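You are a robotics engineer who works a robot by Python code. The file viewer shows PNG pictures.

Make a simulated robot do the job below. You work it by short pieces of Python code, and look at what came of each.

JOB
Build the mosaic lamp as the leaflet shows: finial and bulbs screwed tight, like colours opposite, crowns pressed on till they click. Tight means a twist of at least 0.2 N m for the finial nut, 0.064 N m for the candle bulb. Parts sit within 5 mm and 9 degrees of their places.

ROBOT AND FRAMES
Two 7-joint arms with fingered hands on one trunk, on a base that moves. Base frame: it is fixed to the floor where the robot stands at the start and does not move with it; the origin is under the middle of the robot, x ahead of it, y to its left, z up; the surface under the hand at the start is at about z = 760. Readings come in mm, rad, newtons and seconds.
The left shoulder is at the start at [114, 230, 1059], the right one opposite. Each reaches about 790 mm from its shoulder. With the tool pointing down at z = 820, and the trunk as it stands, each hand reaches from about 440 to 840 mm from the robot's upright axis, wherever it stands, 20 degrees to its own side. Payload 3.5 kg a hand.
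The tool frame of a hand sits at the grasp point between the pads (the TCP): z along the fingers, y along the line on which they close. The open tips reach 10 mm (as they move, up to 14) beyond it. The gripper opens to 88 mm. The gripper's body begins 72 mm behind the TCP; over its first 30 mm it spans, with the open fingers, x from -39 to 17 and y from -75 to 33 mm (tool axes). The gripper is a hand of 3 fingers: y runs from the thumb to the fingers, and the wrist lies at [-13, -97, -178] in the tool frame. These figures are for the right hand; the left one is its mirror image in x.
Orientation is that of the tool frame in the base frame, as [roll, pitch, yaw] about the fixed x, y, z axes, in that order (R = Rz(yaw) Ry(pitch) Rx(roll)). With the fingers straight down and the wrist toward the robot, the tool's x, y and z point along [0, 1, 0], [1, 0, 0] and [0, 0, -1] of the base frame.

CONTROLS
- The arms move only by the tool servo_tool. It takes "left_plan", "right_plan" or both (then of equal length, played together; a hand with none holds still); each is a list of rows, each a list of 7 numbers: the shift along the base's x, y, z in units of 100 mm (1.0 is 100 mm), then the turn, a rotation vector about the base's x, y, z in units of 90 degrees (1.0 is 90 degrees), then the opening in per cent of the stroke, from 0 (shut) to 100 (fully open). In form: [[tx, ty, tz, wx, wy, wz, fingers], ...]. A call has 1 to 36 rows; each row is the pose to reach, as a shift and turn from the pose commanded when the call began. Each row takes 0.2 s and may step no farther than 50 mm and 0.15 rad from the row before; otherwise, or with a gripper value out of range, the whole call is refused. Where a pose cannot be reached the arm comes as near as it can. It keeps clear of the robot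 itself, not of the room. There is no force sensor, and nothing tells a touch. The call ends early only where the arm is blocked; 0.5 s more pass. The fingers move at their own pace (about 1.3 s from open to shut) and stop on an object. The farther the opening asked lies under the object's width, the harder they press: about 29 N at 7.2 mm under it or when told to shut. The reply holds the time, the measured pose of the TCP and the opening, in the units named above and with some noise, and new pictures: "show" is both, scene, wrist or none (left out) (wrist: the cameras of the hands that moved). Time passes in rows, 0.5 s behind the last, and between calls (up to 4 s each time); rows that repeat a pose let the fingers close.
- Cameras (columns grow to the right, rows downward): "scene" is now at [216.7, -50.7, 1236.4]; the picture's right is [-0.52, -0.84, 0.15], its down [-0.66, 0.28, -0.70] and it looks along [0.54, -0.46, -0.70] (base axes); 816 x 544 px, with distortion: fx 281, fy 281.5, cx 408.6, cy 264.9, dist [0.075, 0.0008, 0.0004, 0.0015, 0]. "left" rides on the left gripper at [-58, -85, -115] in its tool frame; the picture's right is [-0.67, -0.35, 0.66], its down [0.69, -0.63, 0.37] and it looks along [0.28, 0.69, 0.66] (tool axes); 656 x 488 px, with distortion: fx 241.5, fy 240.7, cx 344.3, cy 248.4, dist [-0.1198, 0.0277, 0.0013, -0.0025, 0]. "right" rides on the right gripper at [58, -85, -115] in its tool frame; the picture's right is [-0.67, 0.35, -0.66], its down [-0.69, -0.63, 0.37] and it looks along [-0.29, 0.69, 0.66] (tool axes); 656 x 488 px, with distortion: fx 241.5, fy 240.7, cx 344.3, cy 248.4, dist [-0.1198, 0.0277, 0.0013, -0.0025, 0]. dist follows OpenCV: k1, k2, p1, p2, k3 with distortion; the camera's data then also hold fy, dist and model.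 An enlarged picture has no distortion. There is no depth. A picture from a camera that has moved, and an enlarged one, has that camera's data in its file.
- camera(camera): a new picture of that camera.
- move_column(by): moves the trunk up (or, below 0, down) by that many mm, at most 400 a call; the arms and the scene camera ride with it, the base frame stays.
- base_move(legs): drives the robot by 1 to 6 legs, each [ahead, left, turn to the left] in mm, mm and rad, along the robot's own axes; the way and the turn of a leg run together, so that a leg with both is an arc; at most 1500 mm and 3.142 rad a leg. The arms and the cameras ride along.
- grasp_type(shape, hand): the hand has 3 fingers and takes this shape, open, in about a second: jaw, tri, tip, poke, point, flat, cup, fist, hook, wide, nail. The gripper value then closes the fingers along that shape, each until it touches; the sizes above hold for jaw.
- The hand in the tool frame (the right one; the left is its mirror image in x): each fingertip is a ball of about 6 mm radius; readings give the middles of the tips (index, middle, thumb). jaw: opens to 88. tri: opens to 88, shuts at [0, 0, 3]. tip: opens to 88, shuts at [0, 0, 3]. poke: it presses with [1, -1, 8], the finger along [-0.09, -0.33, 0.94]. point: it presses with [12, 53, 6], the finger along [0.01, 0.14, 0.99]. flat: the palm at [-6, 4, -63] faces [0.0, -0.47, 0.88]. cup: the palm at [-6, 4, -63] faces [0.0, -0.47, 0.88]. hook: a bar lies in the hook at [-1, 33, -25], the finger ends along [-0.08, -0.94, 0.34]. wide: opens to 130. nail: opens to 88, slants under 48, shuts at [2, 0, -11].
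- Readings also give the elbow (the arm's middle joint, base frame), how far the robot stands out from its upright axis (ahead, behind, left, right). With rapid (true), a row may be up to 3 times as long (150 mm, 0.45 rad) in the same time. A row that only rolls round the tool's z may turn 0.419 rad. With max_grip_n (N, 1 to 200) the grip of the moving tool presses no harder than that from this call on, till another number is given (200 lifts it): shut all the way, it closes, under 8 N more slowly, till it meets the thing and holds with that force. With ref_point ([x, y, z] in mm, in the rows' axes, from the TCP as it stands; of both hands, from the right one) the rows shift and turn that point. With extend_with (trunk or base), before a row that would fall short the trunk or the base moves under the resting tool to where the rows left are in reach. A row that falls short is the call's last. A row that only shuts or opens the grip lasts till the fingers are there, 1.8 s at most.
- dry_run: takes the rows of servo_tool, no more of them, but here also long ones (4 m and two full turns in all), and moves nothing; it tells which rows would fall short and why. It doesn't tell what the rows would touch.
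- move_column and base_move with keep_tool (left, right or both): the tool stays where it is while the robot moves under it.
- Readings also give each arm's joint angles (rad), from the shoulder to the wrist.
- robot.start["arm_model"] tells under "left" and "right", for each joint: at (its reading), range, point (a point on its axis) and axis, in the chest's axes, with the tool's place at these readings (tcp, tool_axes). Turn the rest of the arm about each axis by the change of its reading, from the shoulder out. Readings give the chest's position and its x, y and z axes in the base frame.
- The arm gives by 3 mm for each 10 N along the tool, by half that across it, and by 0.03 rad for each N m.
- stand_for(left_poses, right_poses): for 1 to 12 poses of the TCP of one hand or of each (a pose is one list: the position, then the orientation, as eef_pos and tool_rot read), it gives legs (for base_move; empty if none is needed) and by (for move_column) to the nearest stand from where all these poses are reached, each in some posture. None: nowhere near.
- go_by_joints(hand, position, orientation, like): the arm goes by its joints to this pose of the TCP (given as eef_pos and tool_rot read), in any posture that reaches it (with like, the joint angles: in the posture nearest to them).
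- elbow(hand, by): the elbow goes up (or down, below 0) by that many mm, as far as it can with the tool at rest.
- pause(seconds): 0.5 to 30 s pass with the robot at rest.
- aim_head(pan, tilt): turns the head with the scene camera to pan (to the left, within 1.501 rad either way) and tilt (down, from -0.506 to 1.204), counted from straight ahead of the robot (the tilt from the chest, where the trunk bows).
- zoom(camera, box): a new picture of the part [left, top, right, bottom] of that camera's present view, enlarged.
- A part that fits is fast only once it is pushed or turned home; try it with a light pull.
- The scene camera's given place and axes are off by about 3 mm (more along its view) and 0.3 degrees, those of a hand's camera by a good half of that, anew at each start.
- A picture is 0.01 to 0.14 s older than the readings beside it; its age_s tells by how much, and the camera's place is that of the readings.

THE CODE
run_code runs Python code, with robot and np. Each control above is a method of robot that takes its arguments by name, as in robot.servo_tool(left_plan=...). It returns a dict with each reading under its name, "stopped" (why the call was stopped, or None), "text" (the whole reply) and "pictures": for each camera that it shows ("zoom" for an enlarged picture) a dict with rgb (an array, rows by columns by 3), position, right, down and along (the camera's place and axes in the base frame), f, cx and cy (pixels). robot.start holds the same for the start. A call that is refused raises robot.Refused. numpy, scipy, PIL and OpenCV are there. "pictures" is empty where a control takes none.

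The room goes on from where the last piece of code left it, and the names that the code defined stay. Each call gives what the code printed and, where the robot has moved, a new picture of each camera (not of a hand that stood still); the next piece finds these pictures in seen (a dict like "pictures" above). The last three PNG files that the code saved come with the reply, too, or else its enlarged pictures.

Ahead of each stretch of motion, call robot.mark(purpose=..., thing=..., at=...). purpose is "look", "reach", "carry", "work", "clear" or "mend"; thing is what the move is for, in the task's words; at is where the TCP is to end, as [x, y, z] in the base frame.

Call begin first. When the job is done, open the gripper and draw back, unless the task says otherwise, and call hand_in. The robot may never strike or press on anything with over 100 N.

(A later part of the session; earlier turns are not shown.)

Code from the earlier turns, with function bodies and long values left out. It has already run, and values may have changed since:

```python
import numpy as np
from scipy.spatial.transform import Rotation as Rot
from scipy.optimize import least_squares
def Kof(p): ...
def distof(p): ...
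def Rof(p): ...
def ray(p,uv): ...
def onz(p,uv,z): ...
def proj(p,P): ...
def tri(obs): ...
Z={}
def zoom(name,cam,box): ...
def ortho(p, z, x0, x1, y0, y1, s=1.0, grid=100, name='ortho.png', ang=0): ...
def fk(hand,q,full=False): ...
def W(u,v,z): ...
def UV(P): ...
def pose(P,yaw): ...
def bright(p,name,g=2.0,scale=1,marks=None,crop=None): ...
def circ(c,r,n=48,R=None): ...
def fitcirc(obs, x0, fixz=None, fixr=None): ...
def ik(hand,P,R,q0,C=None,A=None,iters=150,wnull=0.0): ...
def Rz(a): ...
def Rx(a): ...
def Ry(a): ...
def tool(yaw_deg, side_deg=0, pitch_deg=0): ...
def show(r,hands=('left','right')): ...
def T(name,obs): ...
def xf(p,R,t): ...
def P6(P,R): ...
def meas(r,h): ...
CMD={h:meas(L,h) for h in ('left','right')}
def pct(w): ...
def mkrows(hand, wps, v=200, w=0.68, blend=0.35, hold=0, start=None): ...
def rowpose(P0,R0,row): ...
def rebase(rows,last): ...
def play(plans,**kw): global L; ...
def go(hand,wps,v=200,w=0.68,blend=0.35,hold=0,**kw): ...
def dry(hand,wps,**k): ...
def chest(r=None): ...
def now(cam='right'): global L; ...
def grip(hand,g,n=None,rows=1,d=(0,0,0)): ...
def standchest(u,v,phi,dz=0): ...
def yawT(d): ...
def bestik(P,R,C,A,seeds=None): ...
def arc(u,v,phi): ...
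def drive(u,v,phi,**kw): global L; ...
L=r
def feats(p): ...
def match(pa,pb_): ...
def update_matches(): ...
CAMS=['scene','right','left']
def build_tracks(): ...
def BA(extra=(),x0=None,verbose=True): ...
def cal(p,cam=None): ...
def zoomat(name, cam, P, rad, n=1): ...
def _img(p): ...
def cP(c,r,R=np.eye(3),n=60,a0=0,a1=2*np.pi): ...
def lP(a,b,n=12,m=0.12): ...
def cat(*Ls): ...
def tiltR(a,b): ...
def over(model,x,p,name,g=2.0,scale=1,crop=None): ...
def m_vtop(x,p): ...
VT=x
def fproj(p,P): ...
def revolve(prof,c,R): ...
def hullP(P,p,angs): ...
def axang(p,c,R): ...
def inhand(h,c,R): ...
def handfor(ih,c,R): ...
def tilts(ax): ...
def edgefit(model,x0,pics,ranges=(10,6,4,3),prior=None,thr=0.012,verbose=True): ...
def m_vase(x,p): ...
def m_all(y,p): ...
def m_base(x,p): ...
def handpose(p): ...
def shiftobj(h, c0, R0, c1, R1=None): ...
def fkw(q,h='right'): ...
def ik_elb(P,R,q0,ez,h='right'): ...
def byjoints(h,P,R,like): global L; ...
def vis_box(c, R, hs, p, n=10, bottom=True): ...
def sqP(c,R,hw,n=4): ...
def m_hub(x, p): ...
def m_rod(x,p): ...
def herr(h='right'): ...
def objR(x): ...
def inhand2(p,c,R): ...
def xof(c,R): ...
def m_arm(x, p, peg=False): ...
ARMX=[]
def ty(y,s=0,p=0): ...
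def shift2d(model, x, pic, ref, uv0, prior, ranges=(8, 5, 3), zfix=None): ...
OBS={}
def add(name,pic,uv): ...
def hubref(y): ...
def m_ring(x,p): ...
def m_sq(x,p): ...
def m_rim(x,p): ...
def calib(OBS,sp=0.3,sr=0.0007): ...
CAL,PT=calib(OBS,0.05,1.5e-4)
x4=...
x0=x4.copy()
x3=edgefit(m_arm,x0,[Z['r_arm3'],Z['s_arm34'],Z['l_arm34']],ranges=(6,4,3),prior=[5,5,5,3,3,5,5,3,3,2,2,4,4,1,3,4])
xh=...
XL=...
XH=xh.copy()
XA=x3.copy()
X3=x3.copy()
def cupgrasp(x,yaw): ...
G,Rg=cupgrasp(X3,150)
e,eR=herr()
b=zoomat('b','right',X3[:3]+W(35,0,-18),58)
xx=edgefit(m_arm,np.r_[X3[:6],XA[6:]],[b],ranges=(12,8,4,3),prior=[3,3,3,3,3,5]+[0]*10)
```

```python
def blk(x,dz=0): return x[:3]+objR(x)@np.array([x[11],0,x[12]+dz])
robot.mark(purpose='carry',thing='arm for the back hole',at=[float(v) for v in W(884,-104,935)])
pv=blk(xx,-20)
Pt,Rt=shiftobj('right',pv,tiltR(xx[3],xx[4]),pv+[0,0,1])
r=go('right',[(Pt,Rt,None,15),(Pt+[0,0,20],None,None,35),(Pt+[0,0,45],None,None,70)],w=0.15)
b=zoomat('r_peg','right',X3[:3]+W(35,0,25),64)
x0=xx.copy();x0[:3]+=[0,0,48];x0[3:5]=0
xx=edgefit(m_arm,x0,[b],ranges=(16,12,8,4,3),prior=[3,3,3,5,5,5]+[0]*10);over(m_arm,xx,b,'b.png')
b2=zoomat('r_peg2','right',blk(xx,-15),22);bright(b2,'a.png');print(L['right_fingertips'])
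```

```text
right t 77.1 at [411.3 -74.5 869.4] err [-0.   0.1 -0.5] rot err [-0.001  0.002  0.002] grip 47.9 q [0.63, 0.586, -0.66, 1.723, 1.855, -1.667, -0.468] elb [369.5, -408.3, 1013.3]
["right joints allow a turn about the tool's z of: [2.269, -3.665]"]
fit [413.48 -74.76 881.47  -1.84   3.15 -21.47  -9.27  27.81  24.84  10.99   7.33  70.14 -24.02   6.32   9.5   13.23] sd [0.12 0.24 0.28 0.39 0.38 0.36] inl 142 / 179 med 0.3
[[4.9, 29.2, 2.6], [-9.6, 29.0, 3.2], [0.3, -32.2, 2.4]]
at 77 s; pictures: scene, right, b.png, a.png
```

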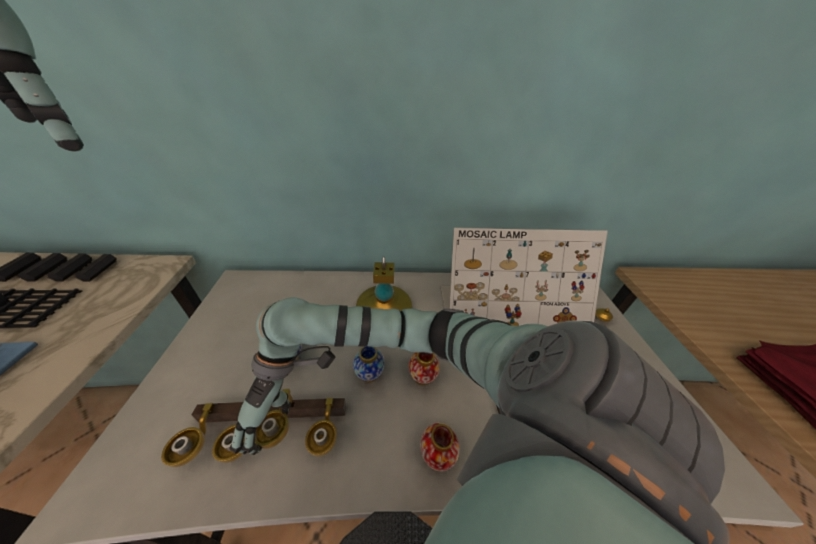

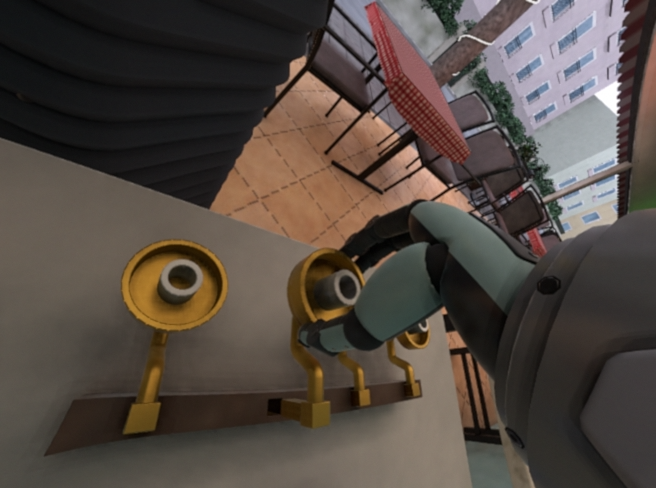

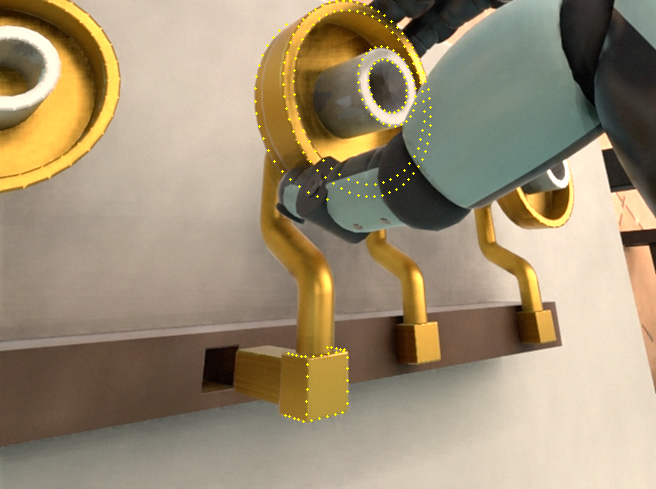

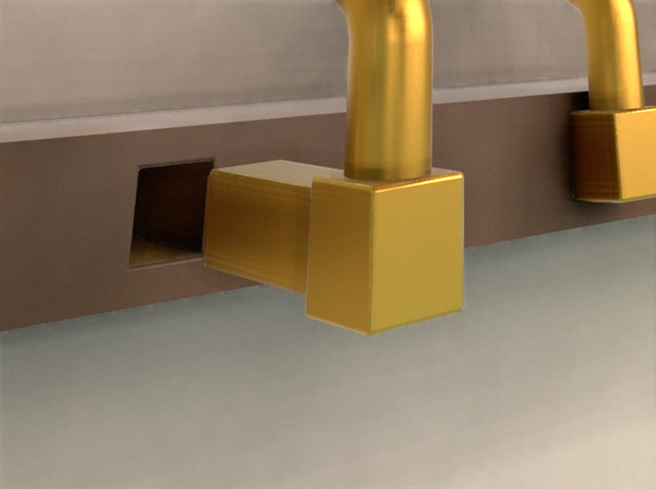

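```python
def m_peg(x,p,n=8):
    # x as m_arm plus 16 peg half, 17 depth of the peg end under the block top
    R=objR(x);bl=blk(x);o=R.T@(np.array(p['position'])-bl);sx,sy=np.sign(o[0]),np.sign(o[1]);h=x[16];D=x[17]
    z0=-(x[14]+(D-x[14])*0.45)
    Lc=[((X*h,Y*h,z0),(X*h,Y*h,-D)) for X,Y in ((sx,sy),(-sx,sy),(sx,-sy))]+[((sx*h,-h,-D),(sx*h,h,-D)),((-h,sy*h,-D),(h,sy*h,-D))]
    return cat(vis_box(bl,R,(x[13],x[13],x[14]),p,n),*[lP(bl+R@np.array(u),bl+R@np.array(v),n) for u,v in Lc])
def m_armp(x,p): return cat(m_arm(x,p),m_peg(x,p))
def m_armp2(x,p): return m_peg(x,p,12) if p is b2 else m_armp(x,p)
for D in (30,33,36):
    y=edgefit(m_armp2,np.r_[xx,4.9,D],[b,b2],ranges=(8,5,3),prior=[3,3,3,5,5,5]+[0]*7+[.3,3,0,1,4])
over(m_peg,y,b2,'a.png',scale=1.5)
```

```text
fit [413.46 -74.79 881.51  -1.98   3.   -21.46  -9.27  27.81  24.84  10.99   7.33  70.14 -24.02   6.17  11.96  13.23   4.99  31.17] sd [0.08 0.15 0.19 0.26 0.21 0.19 0.02 0.16 0.03 0.41] inl 322 / 423 med 0.39
fit [413.44 -74.75 881.46  -1.96   2.93 -21.52  -9.27  27.81  24.84  10.99   7.33  70.14 -24.02   6.16  11.97  13.23   4.98  36.39] sd [0.08 0.15 0.18 0.26 0.21 0.19 0.02 0.16 0.03 0.36] inl 344 / 441 med 0.4
fit [413.44 -74.74 881.45  -1.93   2.9  -21.54  -9.27  27.81  24.84  10.99   7.33  70.14 -24.02   6.16  11.98  13.23   4.98  36.55] sd [0.08 0.15 0.19 0.26 0.21 0.19 0.02 0.16 0.03 0.34] inl 345 / 445 med 0.41
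at 77 s; pictures: a.png
```

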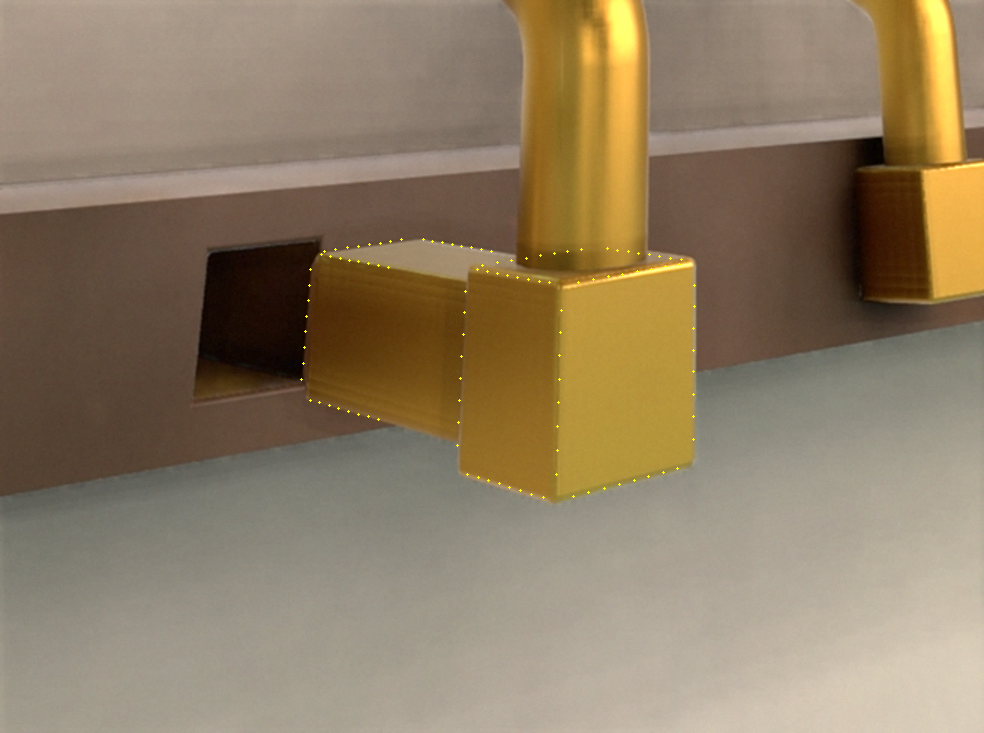

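```python
XA=y.copy();IH=inhand2(b,y[:3],objR(y))
def hole(xl,k):
    # k=0 back,1 left,2 front,3 right ; returns hole centre and the arm's yaw
    az=xl[5]-90+90*k;return xl[:3]+xl[8]*np.array([np.cos(np.radians(az)),np.sin(np.radians(az)),0]),az+180
def armat(xl,k,gap):
    Hc,yw=hole(xl,k);R=Rz(np.radians(yw));return Hc+[0,0,gap]-R@np.array([XA[11],0,XA[12]-XA[17]]),R
XL[:3]=[696.5,-398.3,914.0];XL[3:5]=0
c1,R1=armat(XL,0,10);Pt,Rt=handfor(IH,c1,R1);print(UV(Pt).round(1))
P,R=CMD['right']
wp=[(W(520,60,990),ty(95),None),(W(740,-40,1030),ty(20),None),(Pt+[0,0,55],Rt,None),(Pt,Rt,None,70)]
dry('right',wp+[(Pt-[0,0,35],None,None)])
r=go('right',wp,v=220)
def look_peg(k,IH,xl,rng=(14,8,4,3),save=True):
    P,R=handpose(cal(robot.camera(camera='right')['pictures']['right'],'right'))
    x0=np.r_[xof(P+R@IH[0],R@IH[1]),XA[6:]]
    b=zoomat('b','right',(blk(x0)+x0[:3])/2-[0,0,8],66)
    x=edgefit(m_armp,x0,[b],ranges=rng,prior=[3,3,3,5,5,5]+[0]*12,verbose=False)
    b2=zoomat('b2','right',(blk(x,-22)+xl[:3])/2,42)
    x=edgefit(lambda x,p:m_peg(x,p,12) if p is b2 else m_armp(x,p),x,[b,b2],ranges=(5,3),prior=[3,3,3,5,5,5]+[0]*12)
    xh=edgefit(m_hub,xl,[b2],ranges=rng,prior=[2,2,1,.2,.2,1,0,0,0,0,0])
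    Hc,yw=hole(xh,k);pe=blk(x,-x[17]);d=pe-Hc
    print('peg end - hole',d.round(2),'uv',UV(d).round(2),'tilt',x[3:5].round(2),'yaw diff',((x[5]-yw+180)%360-180).round(2))
    if save:
        bright(b,'a.png',marks=[(m_armp(x,b)[0],'yellow')]);bright(b2,'b.png',scale=1.5,marks=[(m_peg(x,b2)[0],'yellow'),(m_hub(xh,b2)[0],'cyan')])
    return x,xh,b,b2
xx,xl,b,b2=look_peg(0,IH,XL)
```

```text
[ 886.6 -105.2  972.7]
30 rows: right hand would fall short: row 25 (row 25: the arm is stretched; short by 10.0 mm and 4.381 rad; another posture of the arm reaches the last pose; with extend_with the robot looks for a place from which the rows are in reach)
right fingertips at the last pose, as now bent (base frame): [[801.0, -455.0, 934.0], [789.0, -463.0, 935.0], [762.0, -408.0, 934.0]]
right t 84.3 at [ 778.9 -433.2  971.8] err [-1.5  0.6 -0.9] rot err [-0. -0.  0.] grip 48.3 q [0.995, 0.89, -0.48, 0.813, 0.97, -1.84, 1.854] elb [440.8, -431.6, 1143.5]
["right joints allow a turn about the tool's z of: [0.175, -1.571]"]
fit [ 778.94 -431.93  983.81    1.12   -2.89  157.03   -9.27   27.81   24.84   10.99    7.33   70.14  -24.02    6.16   11.98   13.23    4.98   36.55] sd [0.1  0.17 0.18 0.21 0.17 0.2 ] inl 295 / 449 med 0.62
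fit [ 695.33 -397.14  912.49    0.06   -0.08   66.59   29.26   29.88   19.76    5.33    4.91] sd [0.13 0.12 0.29 0.16 0.15 0.11] inl 102 / 127 med 0.29
peg end - hole [4.01 1.65 8.11] uv [3.09 3.05 8.11] tilt [ 1.12 -2.89] yaw diff 0.44
at 84 s; pictures: scene, right, a.png, b.png
```

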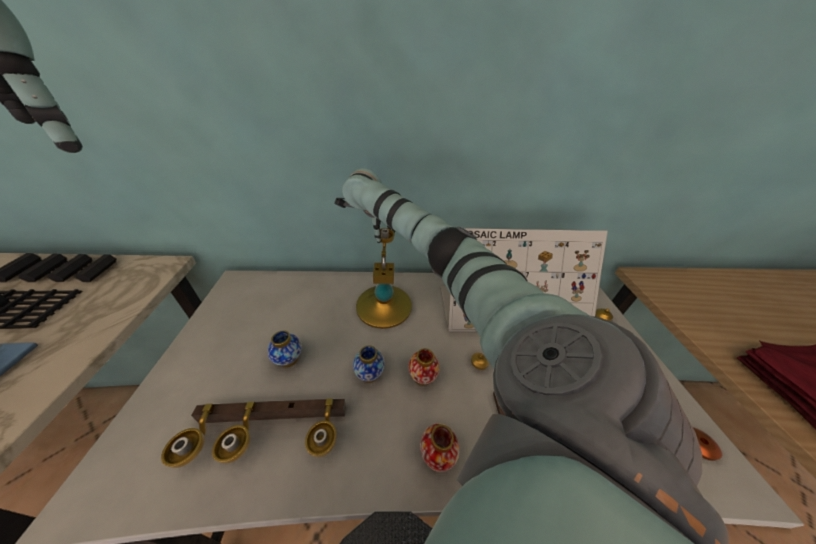

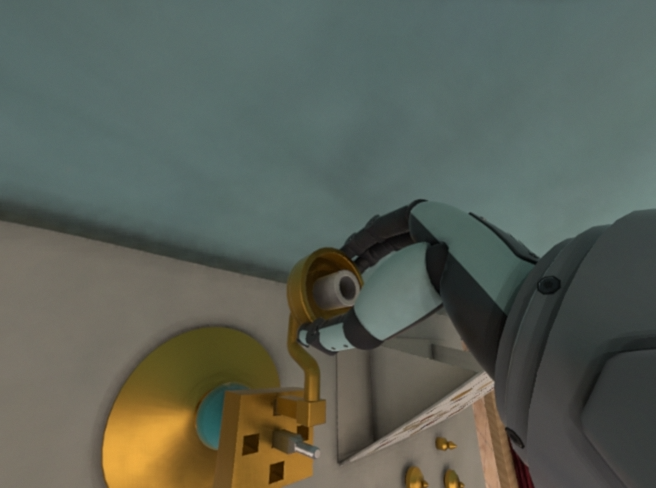

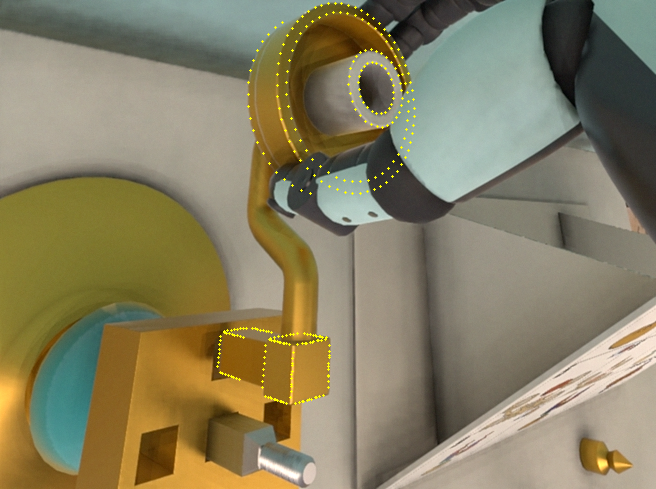

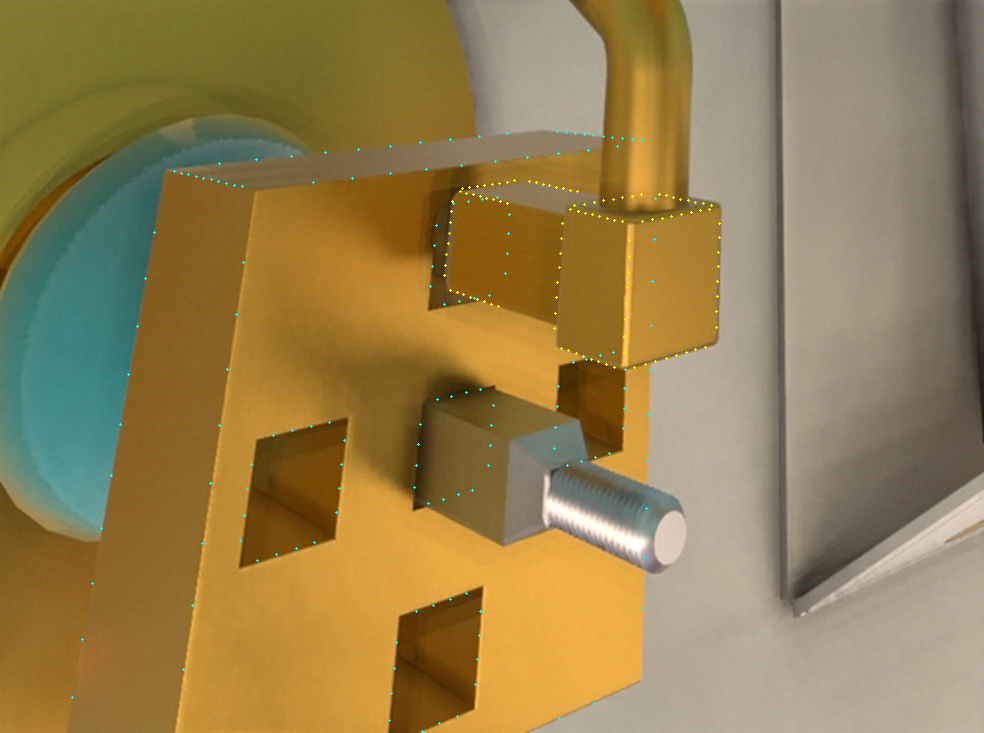

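```python
def look_peg(k,x0=None,xl=None,rng=(14,8,4,3),save=True):
    global IH
    xl=XL if xl is None else xl
    P,R=handpose(cal(robot.camera(camera='right')['pictures']['right'],'right'))
    x0=np.r_[xof(P+R@IH[0],R@IH[1]),XA[6:]]
    b=zoomat('b','right',(blk(x0)+x0[:3])/2-[0,0,8],66)
    x=edgefit(m_armp,x0,[b],ranges=rng,prior=[3,3,3,5,5,5]+[0]*12,verbose=False)
    b2=zoomat('b2','right',(blk(x,-22)+xl[:3])/2,42)
    s=zoomat('s','scene',(x[:3]+xl[:3])/2,70)
    x=edgefit(lambda x,p:m_peg(x,p,12) if p is b2 else m_armp(x,p),x,[b,b2],ranges=(5,3),prior=[3,3,3,5,5,5]+[0]*12,verbose=False)
    xh=edgefit(m_hub,xl,[b2],ranges=rng,prior=[2,2,1,.2,.2,1,0,0,0,0,0],verbose=False)
    xs=edgefit(m_hub,xl,[s],ranges=(6,4,3),prior=[2,2,.5,.2,.2,1,0,0,0,0,0],verbose=False)
    def rep(x,xh,t):
        Hc,yw=hole(xh,k);d=blk(x,-x[17])-Hc
        print(t,'peg end - hole uv',UV(d).round(2),'tilt',x[3:5].round(2),'yaw diff',((x[5]-yw+180)%360-180).round(2),'hub',xh[:6].round(1))
    rep(x,xh,'hand only');print('scene hub',xs[:6].round(1))
    def mj(y,p):
        xa_=np.r_[y[:6],XA[6:]];xh_=np.r_[y[6:12],xl[6:]]
        if p is b: return m_armp(xa_,p)
        if p is b2: return cat(m_peg(xa_,p,12),m_hub(xh_,p))
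        xa_[:3]+=y[12:];xh_[:3]+=y[12:];return cat(m_armp(xa_,p),m_hub(xh_,p))
    y=edgefit(mj,np.r_[x[:6],xh[:6],xs[:3]-xh[:3]],[b,b2,s],ranges=(4,3),prior=[2,2,2,3,3,3,1,1,1,.3,.3,1,1,1,1],verbose=False)
    x=np.r_[y[:6],XA[6:]];xh=np.r_[y[6:12],xl[6:]];rep(x,xh,'both     ')
    IH=inhand2(b,x[:3],objR(x))
    if save:
        bright(s,'a.png',scale=2,crop=(230,100,590,440),marks=[(mj(y,s)[0],'yellow')]);bright(b2,'b.png',scale=1.5,marks=[(m_peg(x,b2)[0],'yellow'),(m_hub(xh,b2)[0],'cyan')])
    return x,xh
IH=inhand2(b,xx[:3],objR(xx))
xx,xl=look_peg(0)
```

```text
hand only peg end - hole uv [3.09 3.07 8.15] tilt [ 1.11 -2.85] yaw diff 0.36 hub [ 695.3 -397.1  912.5    0.1   -0.1   66.6]
scene hub [ 696.8 -397.6  913.8    0.     0.    67.1]
both      peg end - hole uv [2.83 2.22 6.84] tilt [ 1.15 -2.91] yaw diff 0.39 hub [ 695.6 -396.8  913.2    0.3   -0.2   66.6]
at 84 s; pictures: a.png, b.png
```

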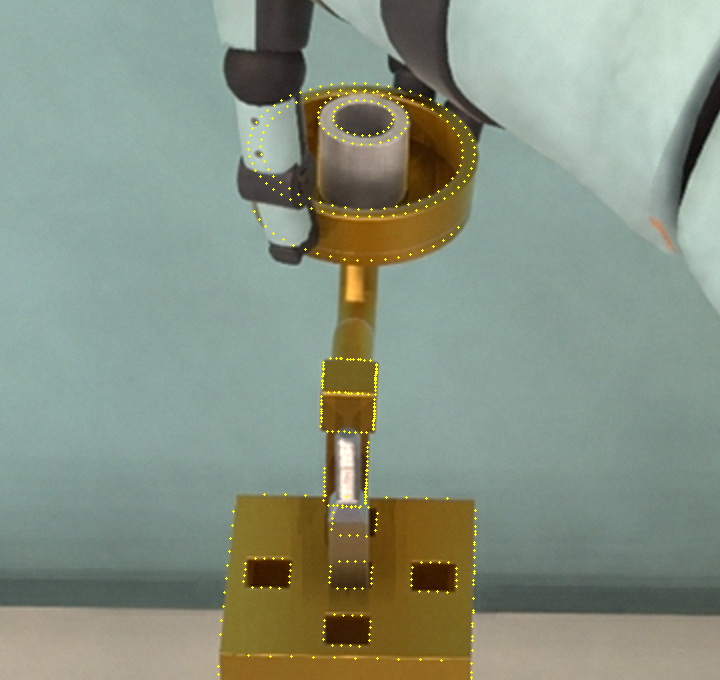

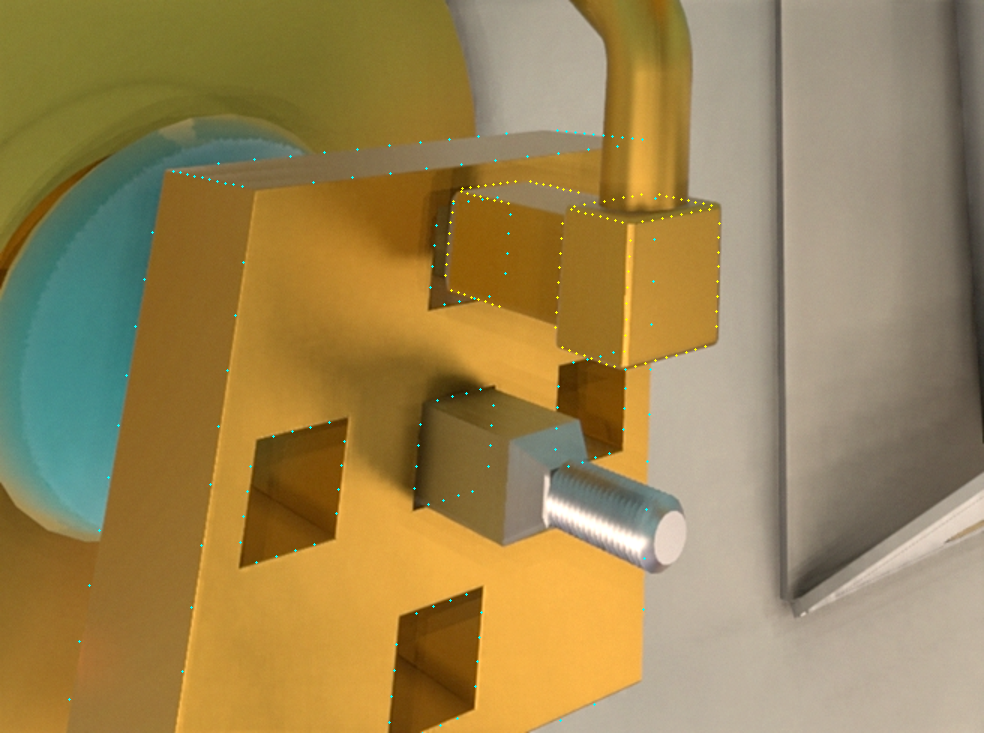

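```python
XL[6:]=XH[6:]*29.0/29.26;XL[:3]=[696.3,-397.4,913.9]
xx,xl=look_peg(0,save=False)
def align_peg(k,x,xh,gap,duv=(0,0),tilt=(0,0)):
    Hc,yw=hole(xh,k)
    return shiftobj('right',blk(x,-x[17]),objR(x),Hc+W(duv[0],duv[1],gap),tiltR(*tilt)@Rz(np.radians(yw)))
Pt,Rt=align_peg(0,xx,xl,2.0)
r=go('right',[(Pt,Rt,None)],v=20,w=0.12,hold=1)
xx,xl=look_peg(0)
```

```text
hand only peg end - hole uv [2.85 2.31 6.83] tilt [ 1.17 -2.9 ] yaw diff 0.46 hub [ 696.  -396.6  913.8    0.1   -0.1   66.6]
scene hub [ 696.6 -397.7  913.8    0.     0.    66.9]
both      peg end - hole uv [2.75 1.95 6.45] tilt [ 0.97 -2.79] yaw diff 0.26 hub [ 696.1 -396.5  913.9    0.2   -0.2   66.6]
right t 85.3 at [ 779.3 -434.5  965.2] err [-0.2 -0.5 -0.5] rot err [ 0.003 -0.002 -0.004] grip 48.3 q [1.051, 0.852, -0.501, 0.689, 0.955, -1.819, 1.798] elb [447.4, -416.7, 1148.3]
["right joints allow a turn about the tool's z of: [0.175, -1.571]"]
hand only peg end - hole uv [1.58 0.46 3.33] tilt [-0.58  0.45] yaw diff -0.62 hub [ 694.2 -397.   914.8    0.    -0.1   66.6]
scene hub [ 696.5 -397.7  913.8    0.     0.    66.8]
both      peg end - hole uv [1.45 0.24 2.83] tilt [-0.34  0.32] yaw diff -0.65 hub [ 694.3 -396.9  915.1    0.1   -0.1   66.6]
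at 85 s; pictures: scene, right, a.png, b.png
```

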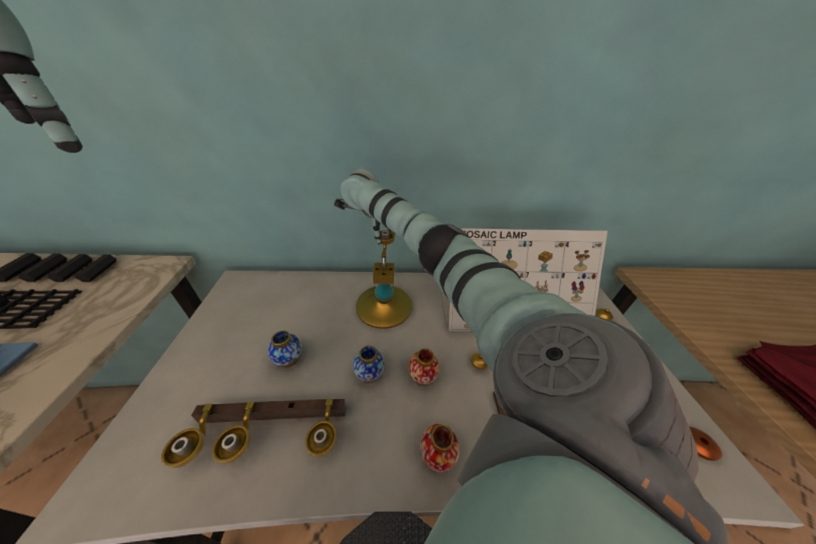

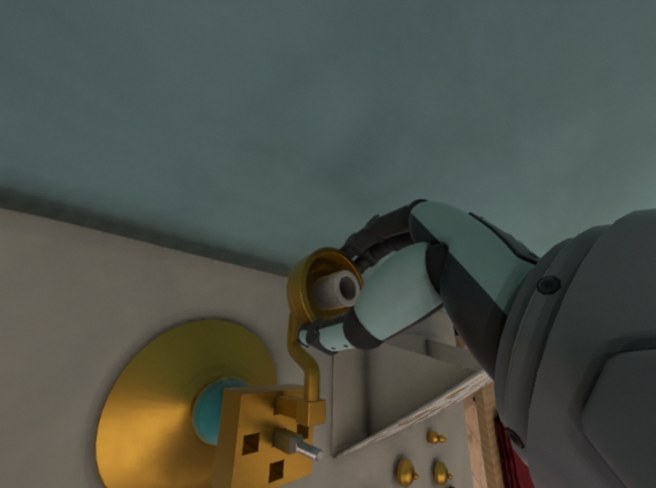

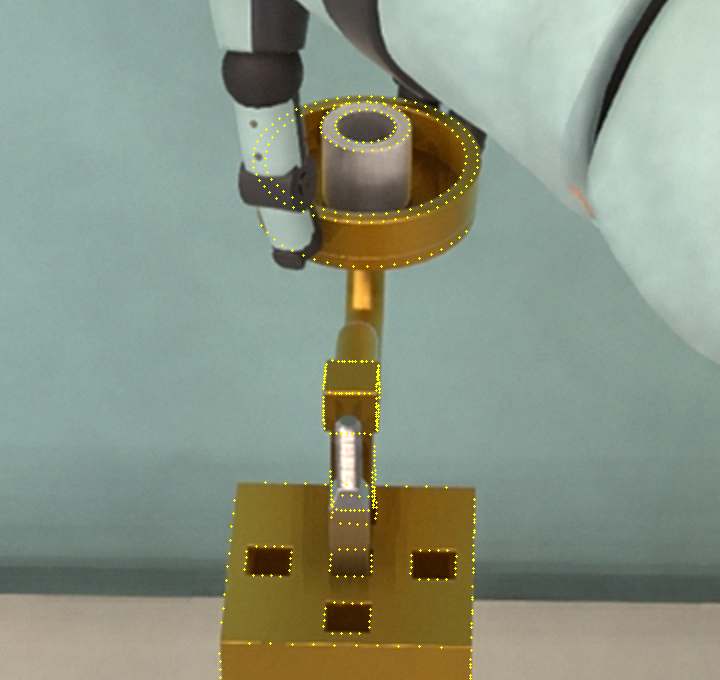

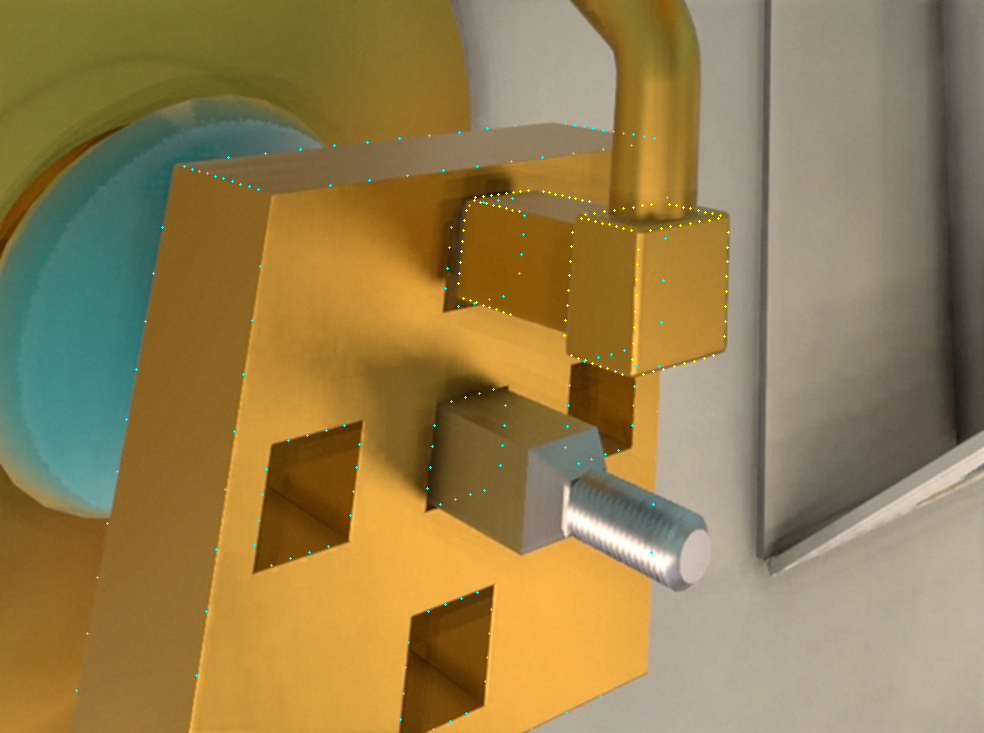

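```python
print(Z['b']['raw']['position'],seen['right']['position'],Z['b']['age_s'])
xx,xl=look_peg(0,save=False)
print(Z['b']['raw']['position'],Z['b']['age_s'])
```

```text
[ 787.3 -325.9 1076.2] [ 787.3 -325.9 1076.2] 0.028
hand only peg end - hole uv [1.57 0.45 3.3 ] tilt [-0.59  0.47] yaw diff -0.65 hub [ 694.2 -397.   914.8    0.    -0.1   66.6]
scene hub [ 696.5 -397.7  913.8    0.     0.    66.8]
both      peg end - hole uv [1.45 0.2  2.8 ] tilt [-0.39  0.34] yaw diff -0.65 hub [ 694.3 -396.9  915.1    0.1   -0.1   66.6]
[ 787.3 -325.9 1076.2] 0.028
at 85 s; pictures: 292_zoom.png, 294_zoom.png, 296_zoom.png
```

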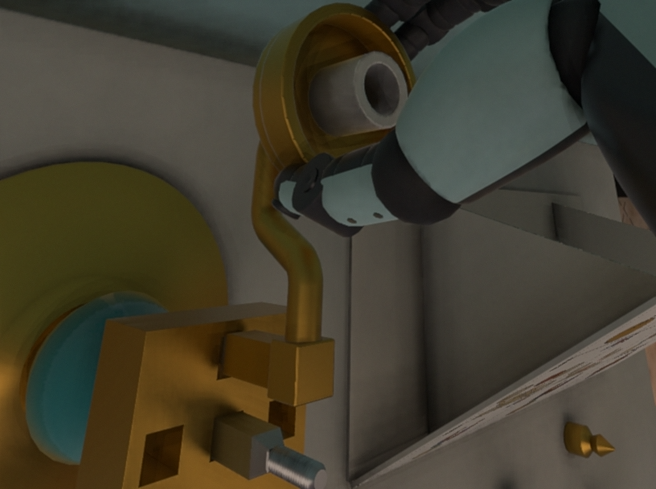

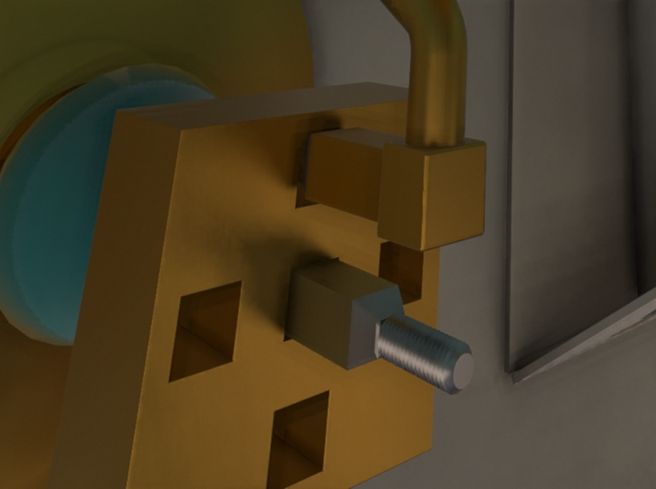

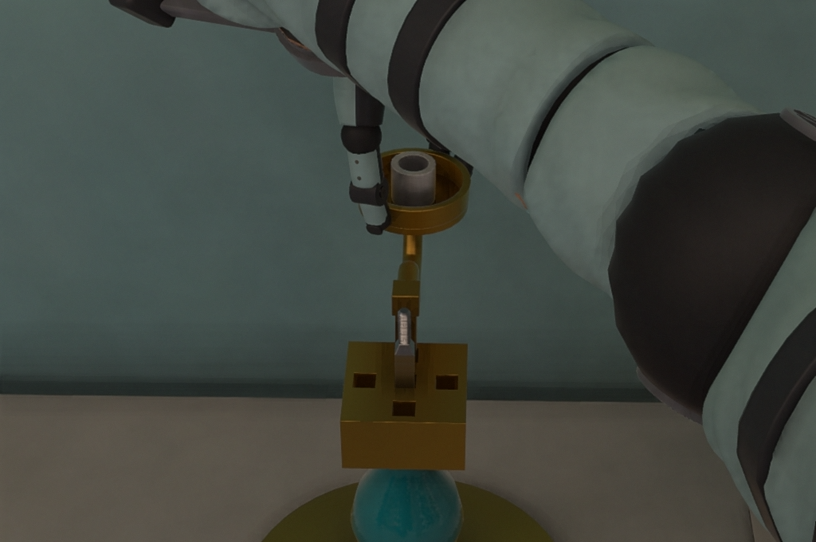

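```python
Pt,Rt=align_peg(0,xx,xl,0.8)
r=go('right',[(Pt,Rt,None)],v=10,w=0.1,hold=1)
xx,xl=look_peg(0)
```

```text
right t 86.4 at [ 779.4 -432.3  963.9] err [1.3 0.9 0.1] rot err [0.003 0.003 0.002] grip 48.3 q [1.037, 0.857, -0.497, 0.712, 0.96, -1.813, 1.791] elb [443.6, -416.9, 1148.8]
["right joints allow a turn about the tool's z of: [0.175, -1.571]"]
hand only peg end - hole uv [0.63 0.57 1.79] tilt [-0.21  0.43] yaw diff 0.23 hub [ 696.1 -397.1  914.3    0.    -0.1   66.5]
scene hub [ 696.6 -397.7  913.8    0.     0.    66.9]
both      peg end - hole uv [0.54 0.31 1.19] tilt [0.07 0.13] yaw diff 0.38 hub [ 696.2 -397.   914.6    0.1   -0.2   66.6]
at 86 s; pictures: scene, a.png, b.png
```

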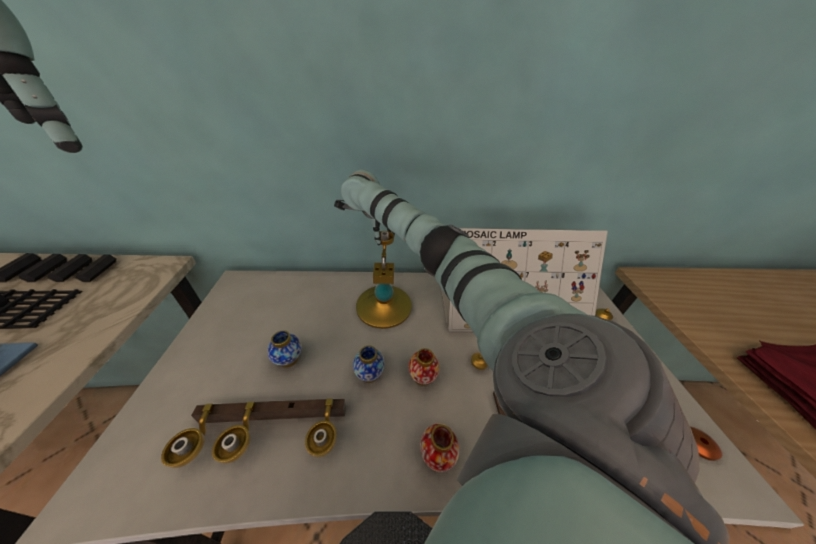

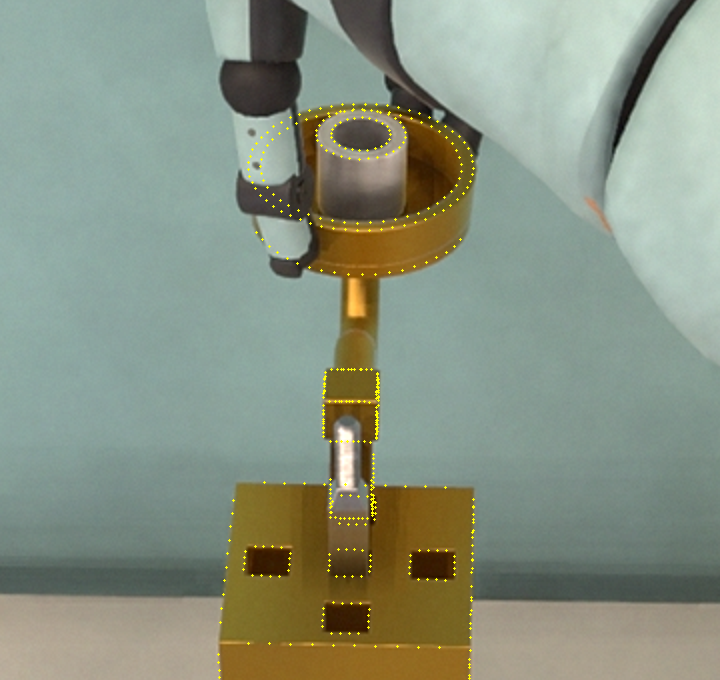

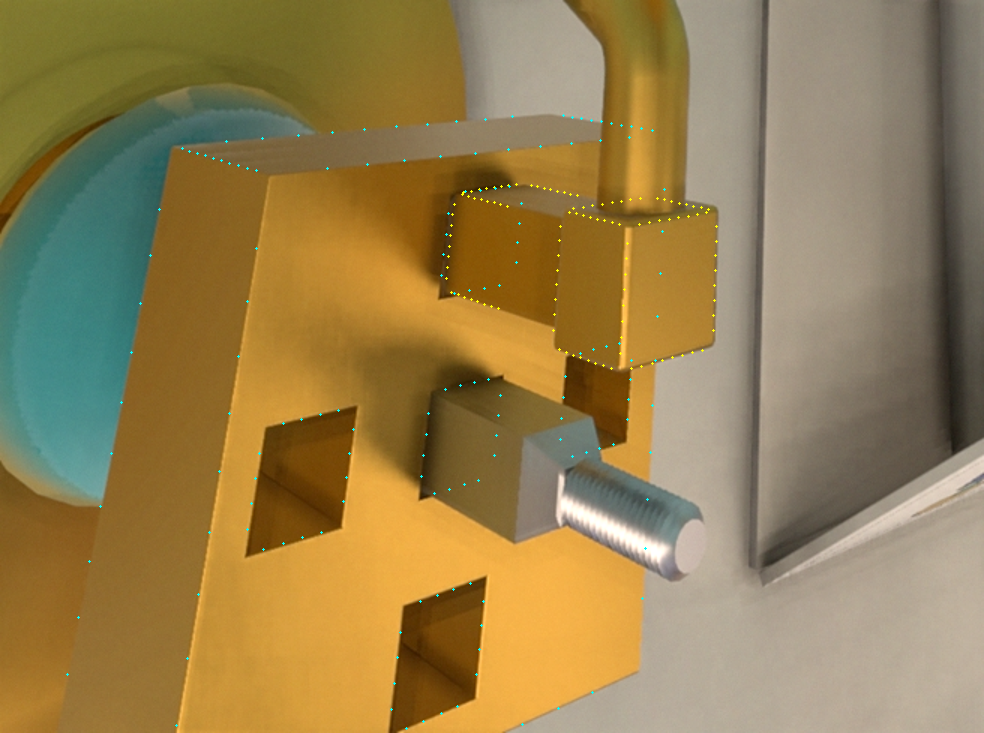

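```python
P,R=CMD['right'];d=W(-0.65,-0.3,0)
rows=[[*((d+[0,0,z])/100),0,0,0,0.] for z in (-0.2,-0.6,-1.5,-3,-5)]
r=play({'right':rows})
xx,xl=look_peg(0)
```

```text
right t 87.7 at [ 777.8 -434.7  959.3] err [ 0.4 -1.4  0.5] rot err [0.002 0.002 0.002] grip 48.1 q [1.023, 0.857, -0.496, 0.724, 0.958, -1.812, 1.798] elb [442.1, -420.9, 1148.0]
["right joints allow a turn about the tool's z of: [0.175, -1.571]"]
hand only peg end - hole uv [-0.33  0.06 -3.71] tilt [-0.01  0.27] yaw diff 0.01 hub [ 695.3 -396.3  913.8    0.    -0.1   66.5]
scene hub [ 696.5 -397.6  913.8    0.     0.    66.9]
both      peg end - hole uv [-0.36  0.04 -4.02] tilt [0.37 0.01] yaw diff 0.15 hub [ 695.4 -396.2  913.9    0.1   -0.1   66.6]
at 88 s; pictures: scene, right, a.png, b.png
```

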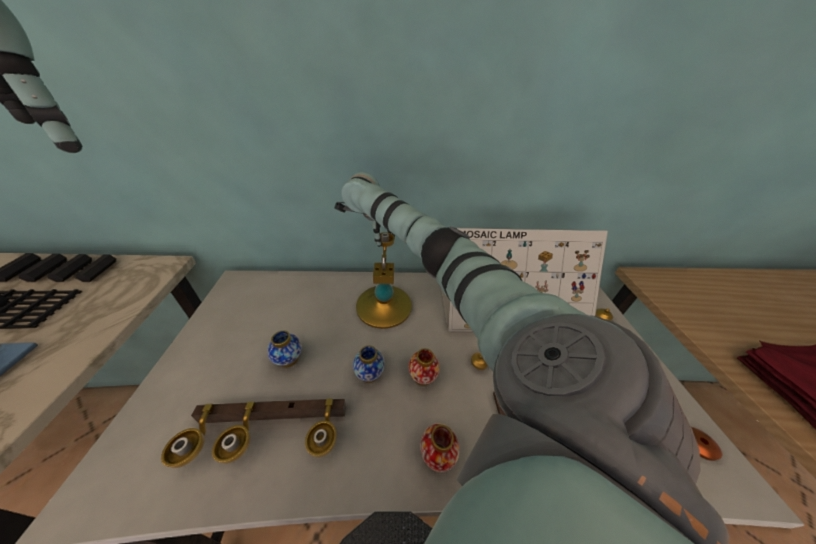

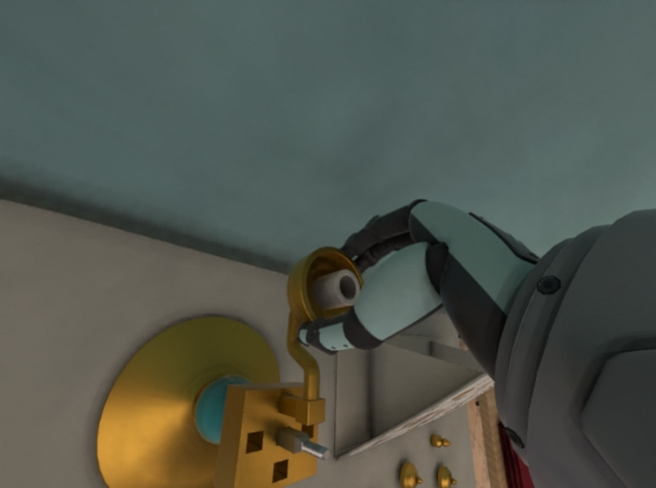

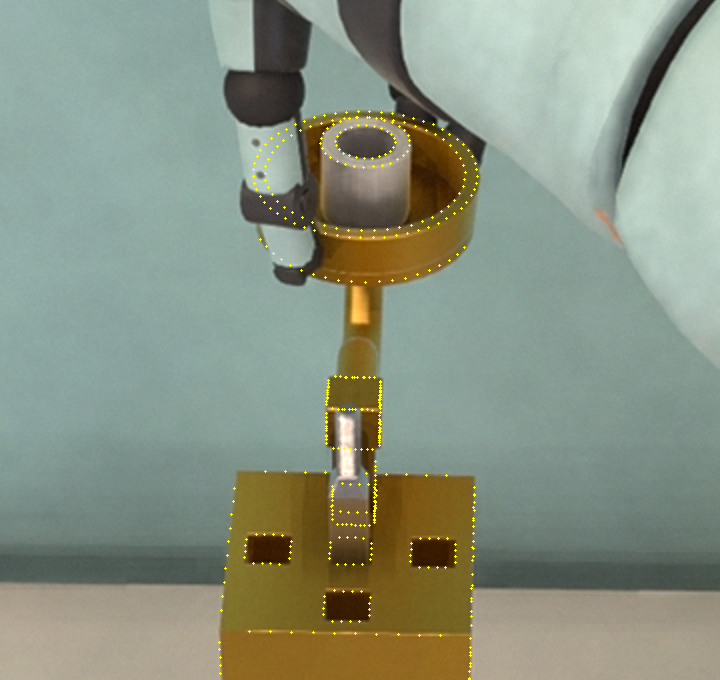

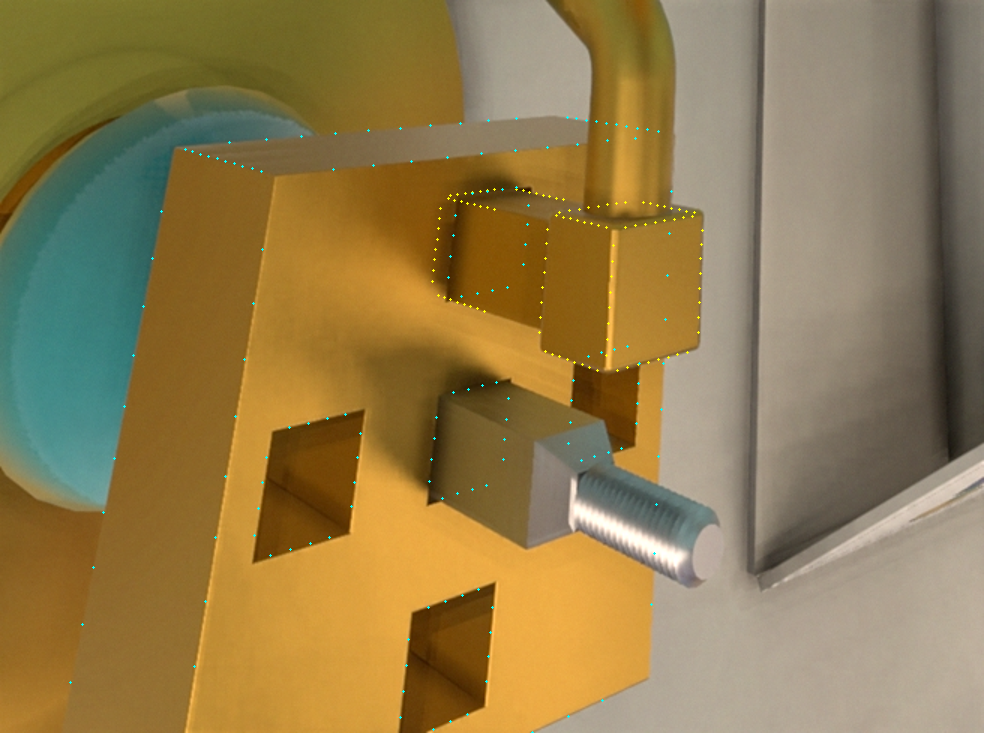

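```python
P,R=CMD['right']
r=go('right',[(P+W(0.2,0,-20.8),None,None)],v=18)
xx,xl=look_peg(0)
```

```text
right t 89.6 at [ 778.2 -433.4  938.4] err [ 0.7 -0.1  0.4] rot err [0.001 0.001 0.002] grip 47.2 q [1.016, 0.833, -0.515, 0.674, 0.925, -1.738, 1.778] elb [442.7, -414.8, 1139.0]
["right joints allow a turn about the tool's z of: [0.175, -1.571]"]
hand only peg end - hole uv [  0.14  -0.32 -24.31] tilt [-0.01 -0.39] yaw diff 0.76 hub [ 694.4 -398.1  913.9    0.1   -0.1   66.7]
scene hub [ 696.6 -397.6  913.8    0.     0.    66.9]
both      peg end - hole uv [ -0.24   0.01 -24.34] tilt [ 0.85 -0.13] yaw diff 0.5 hub [ 694.5 -398.   914.1    0.2   -0.1   66.7]
at 90 s; pictures: scene, right, a.png, b.png
```

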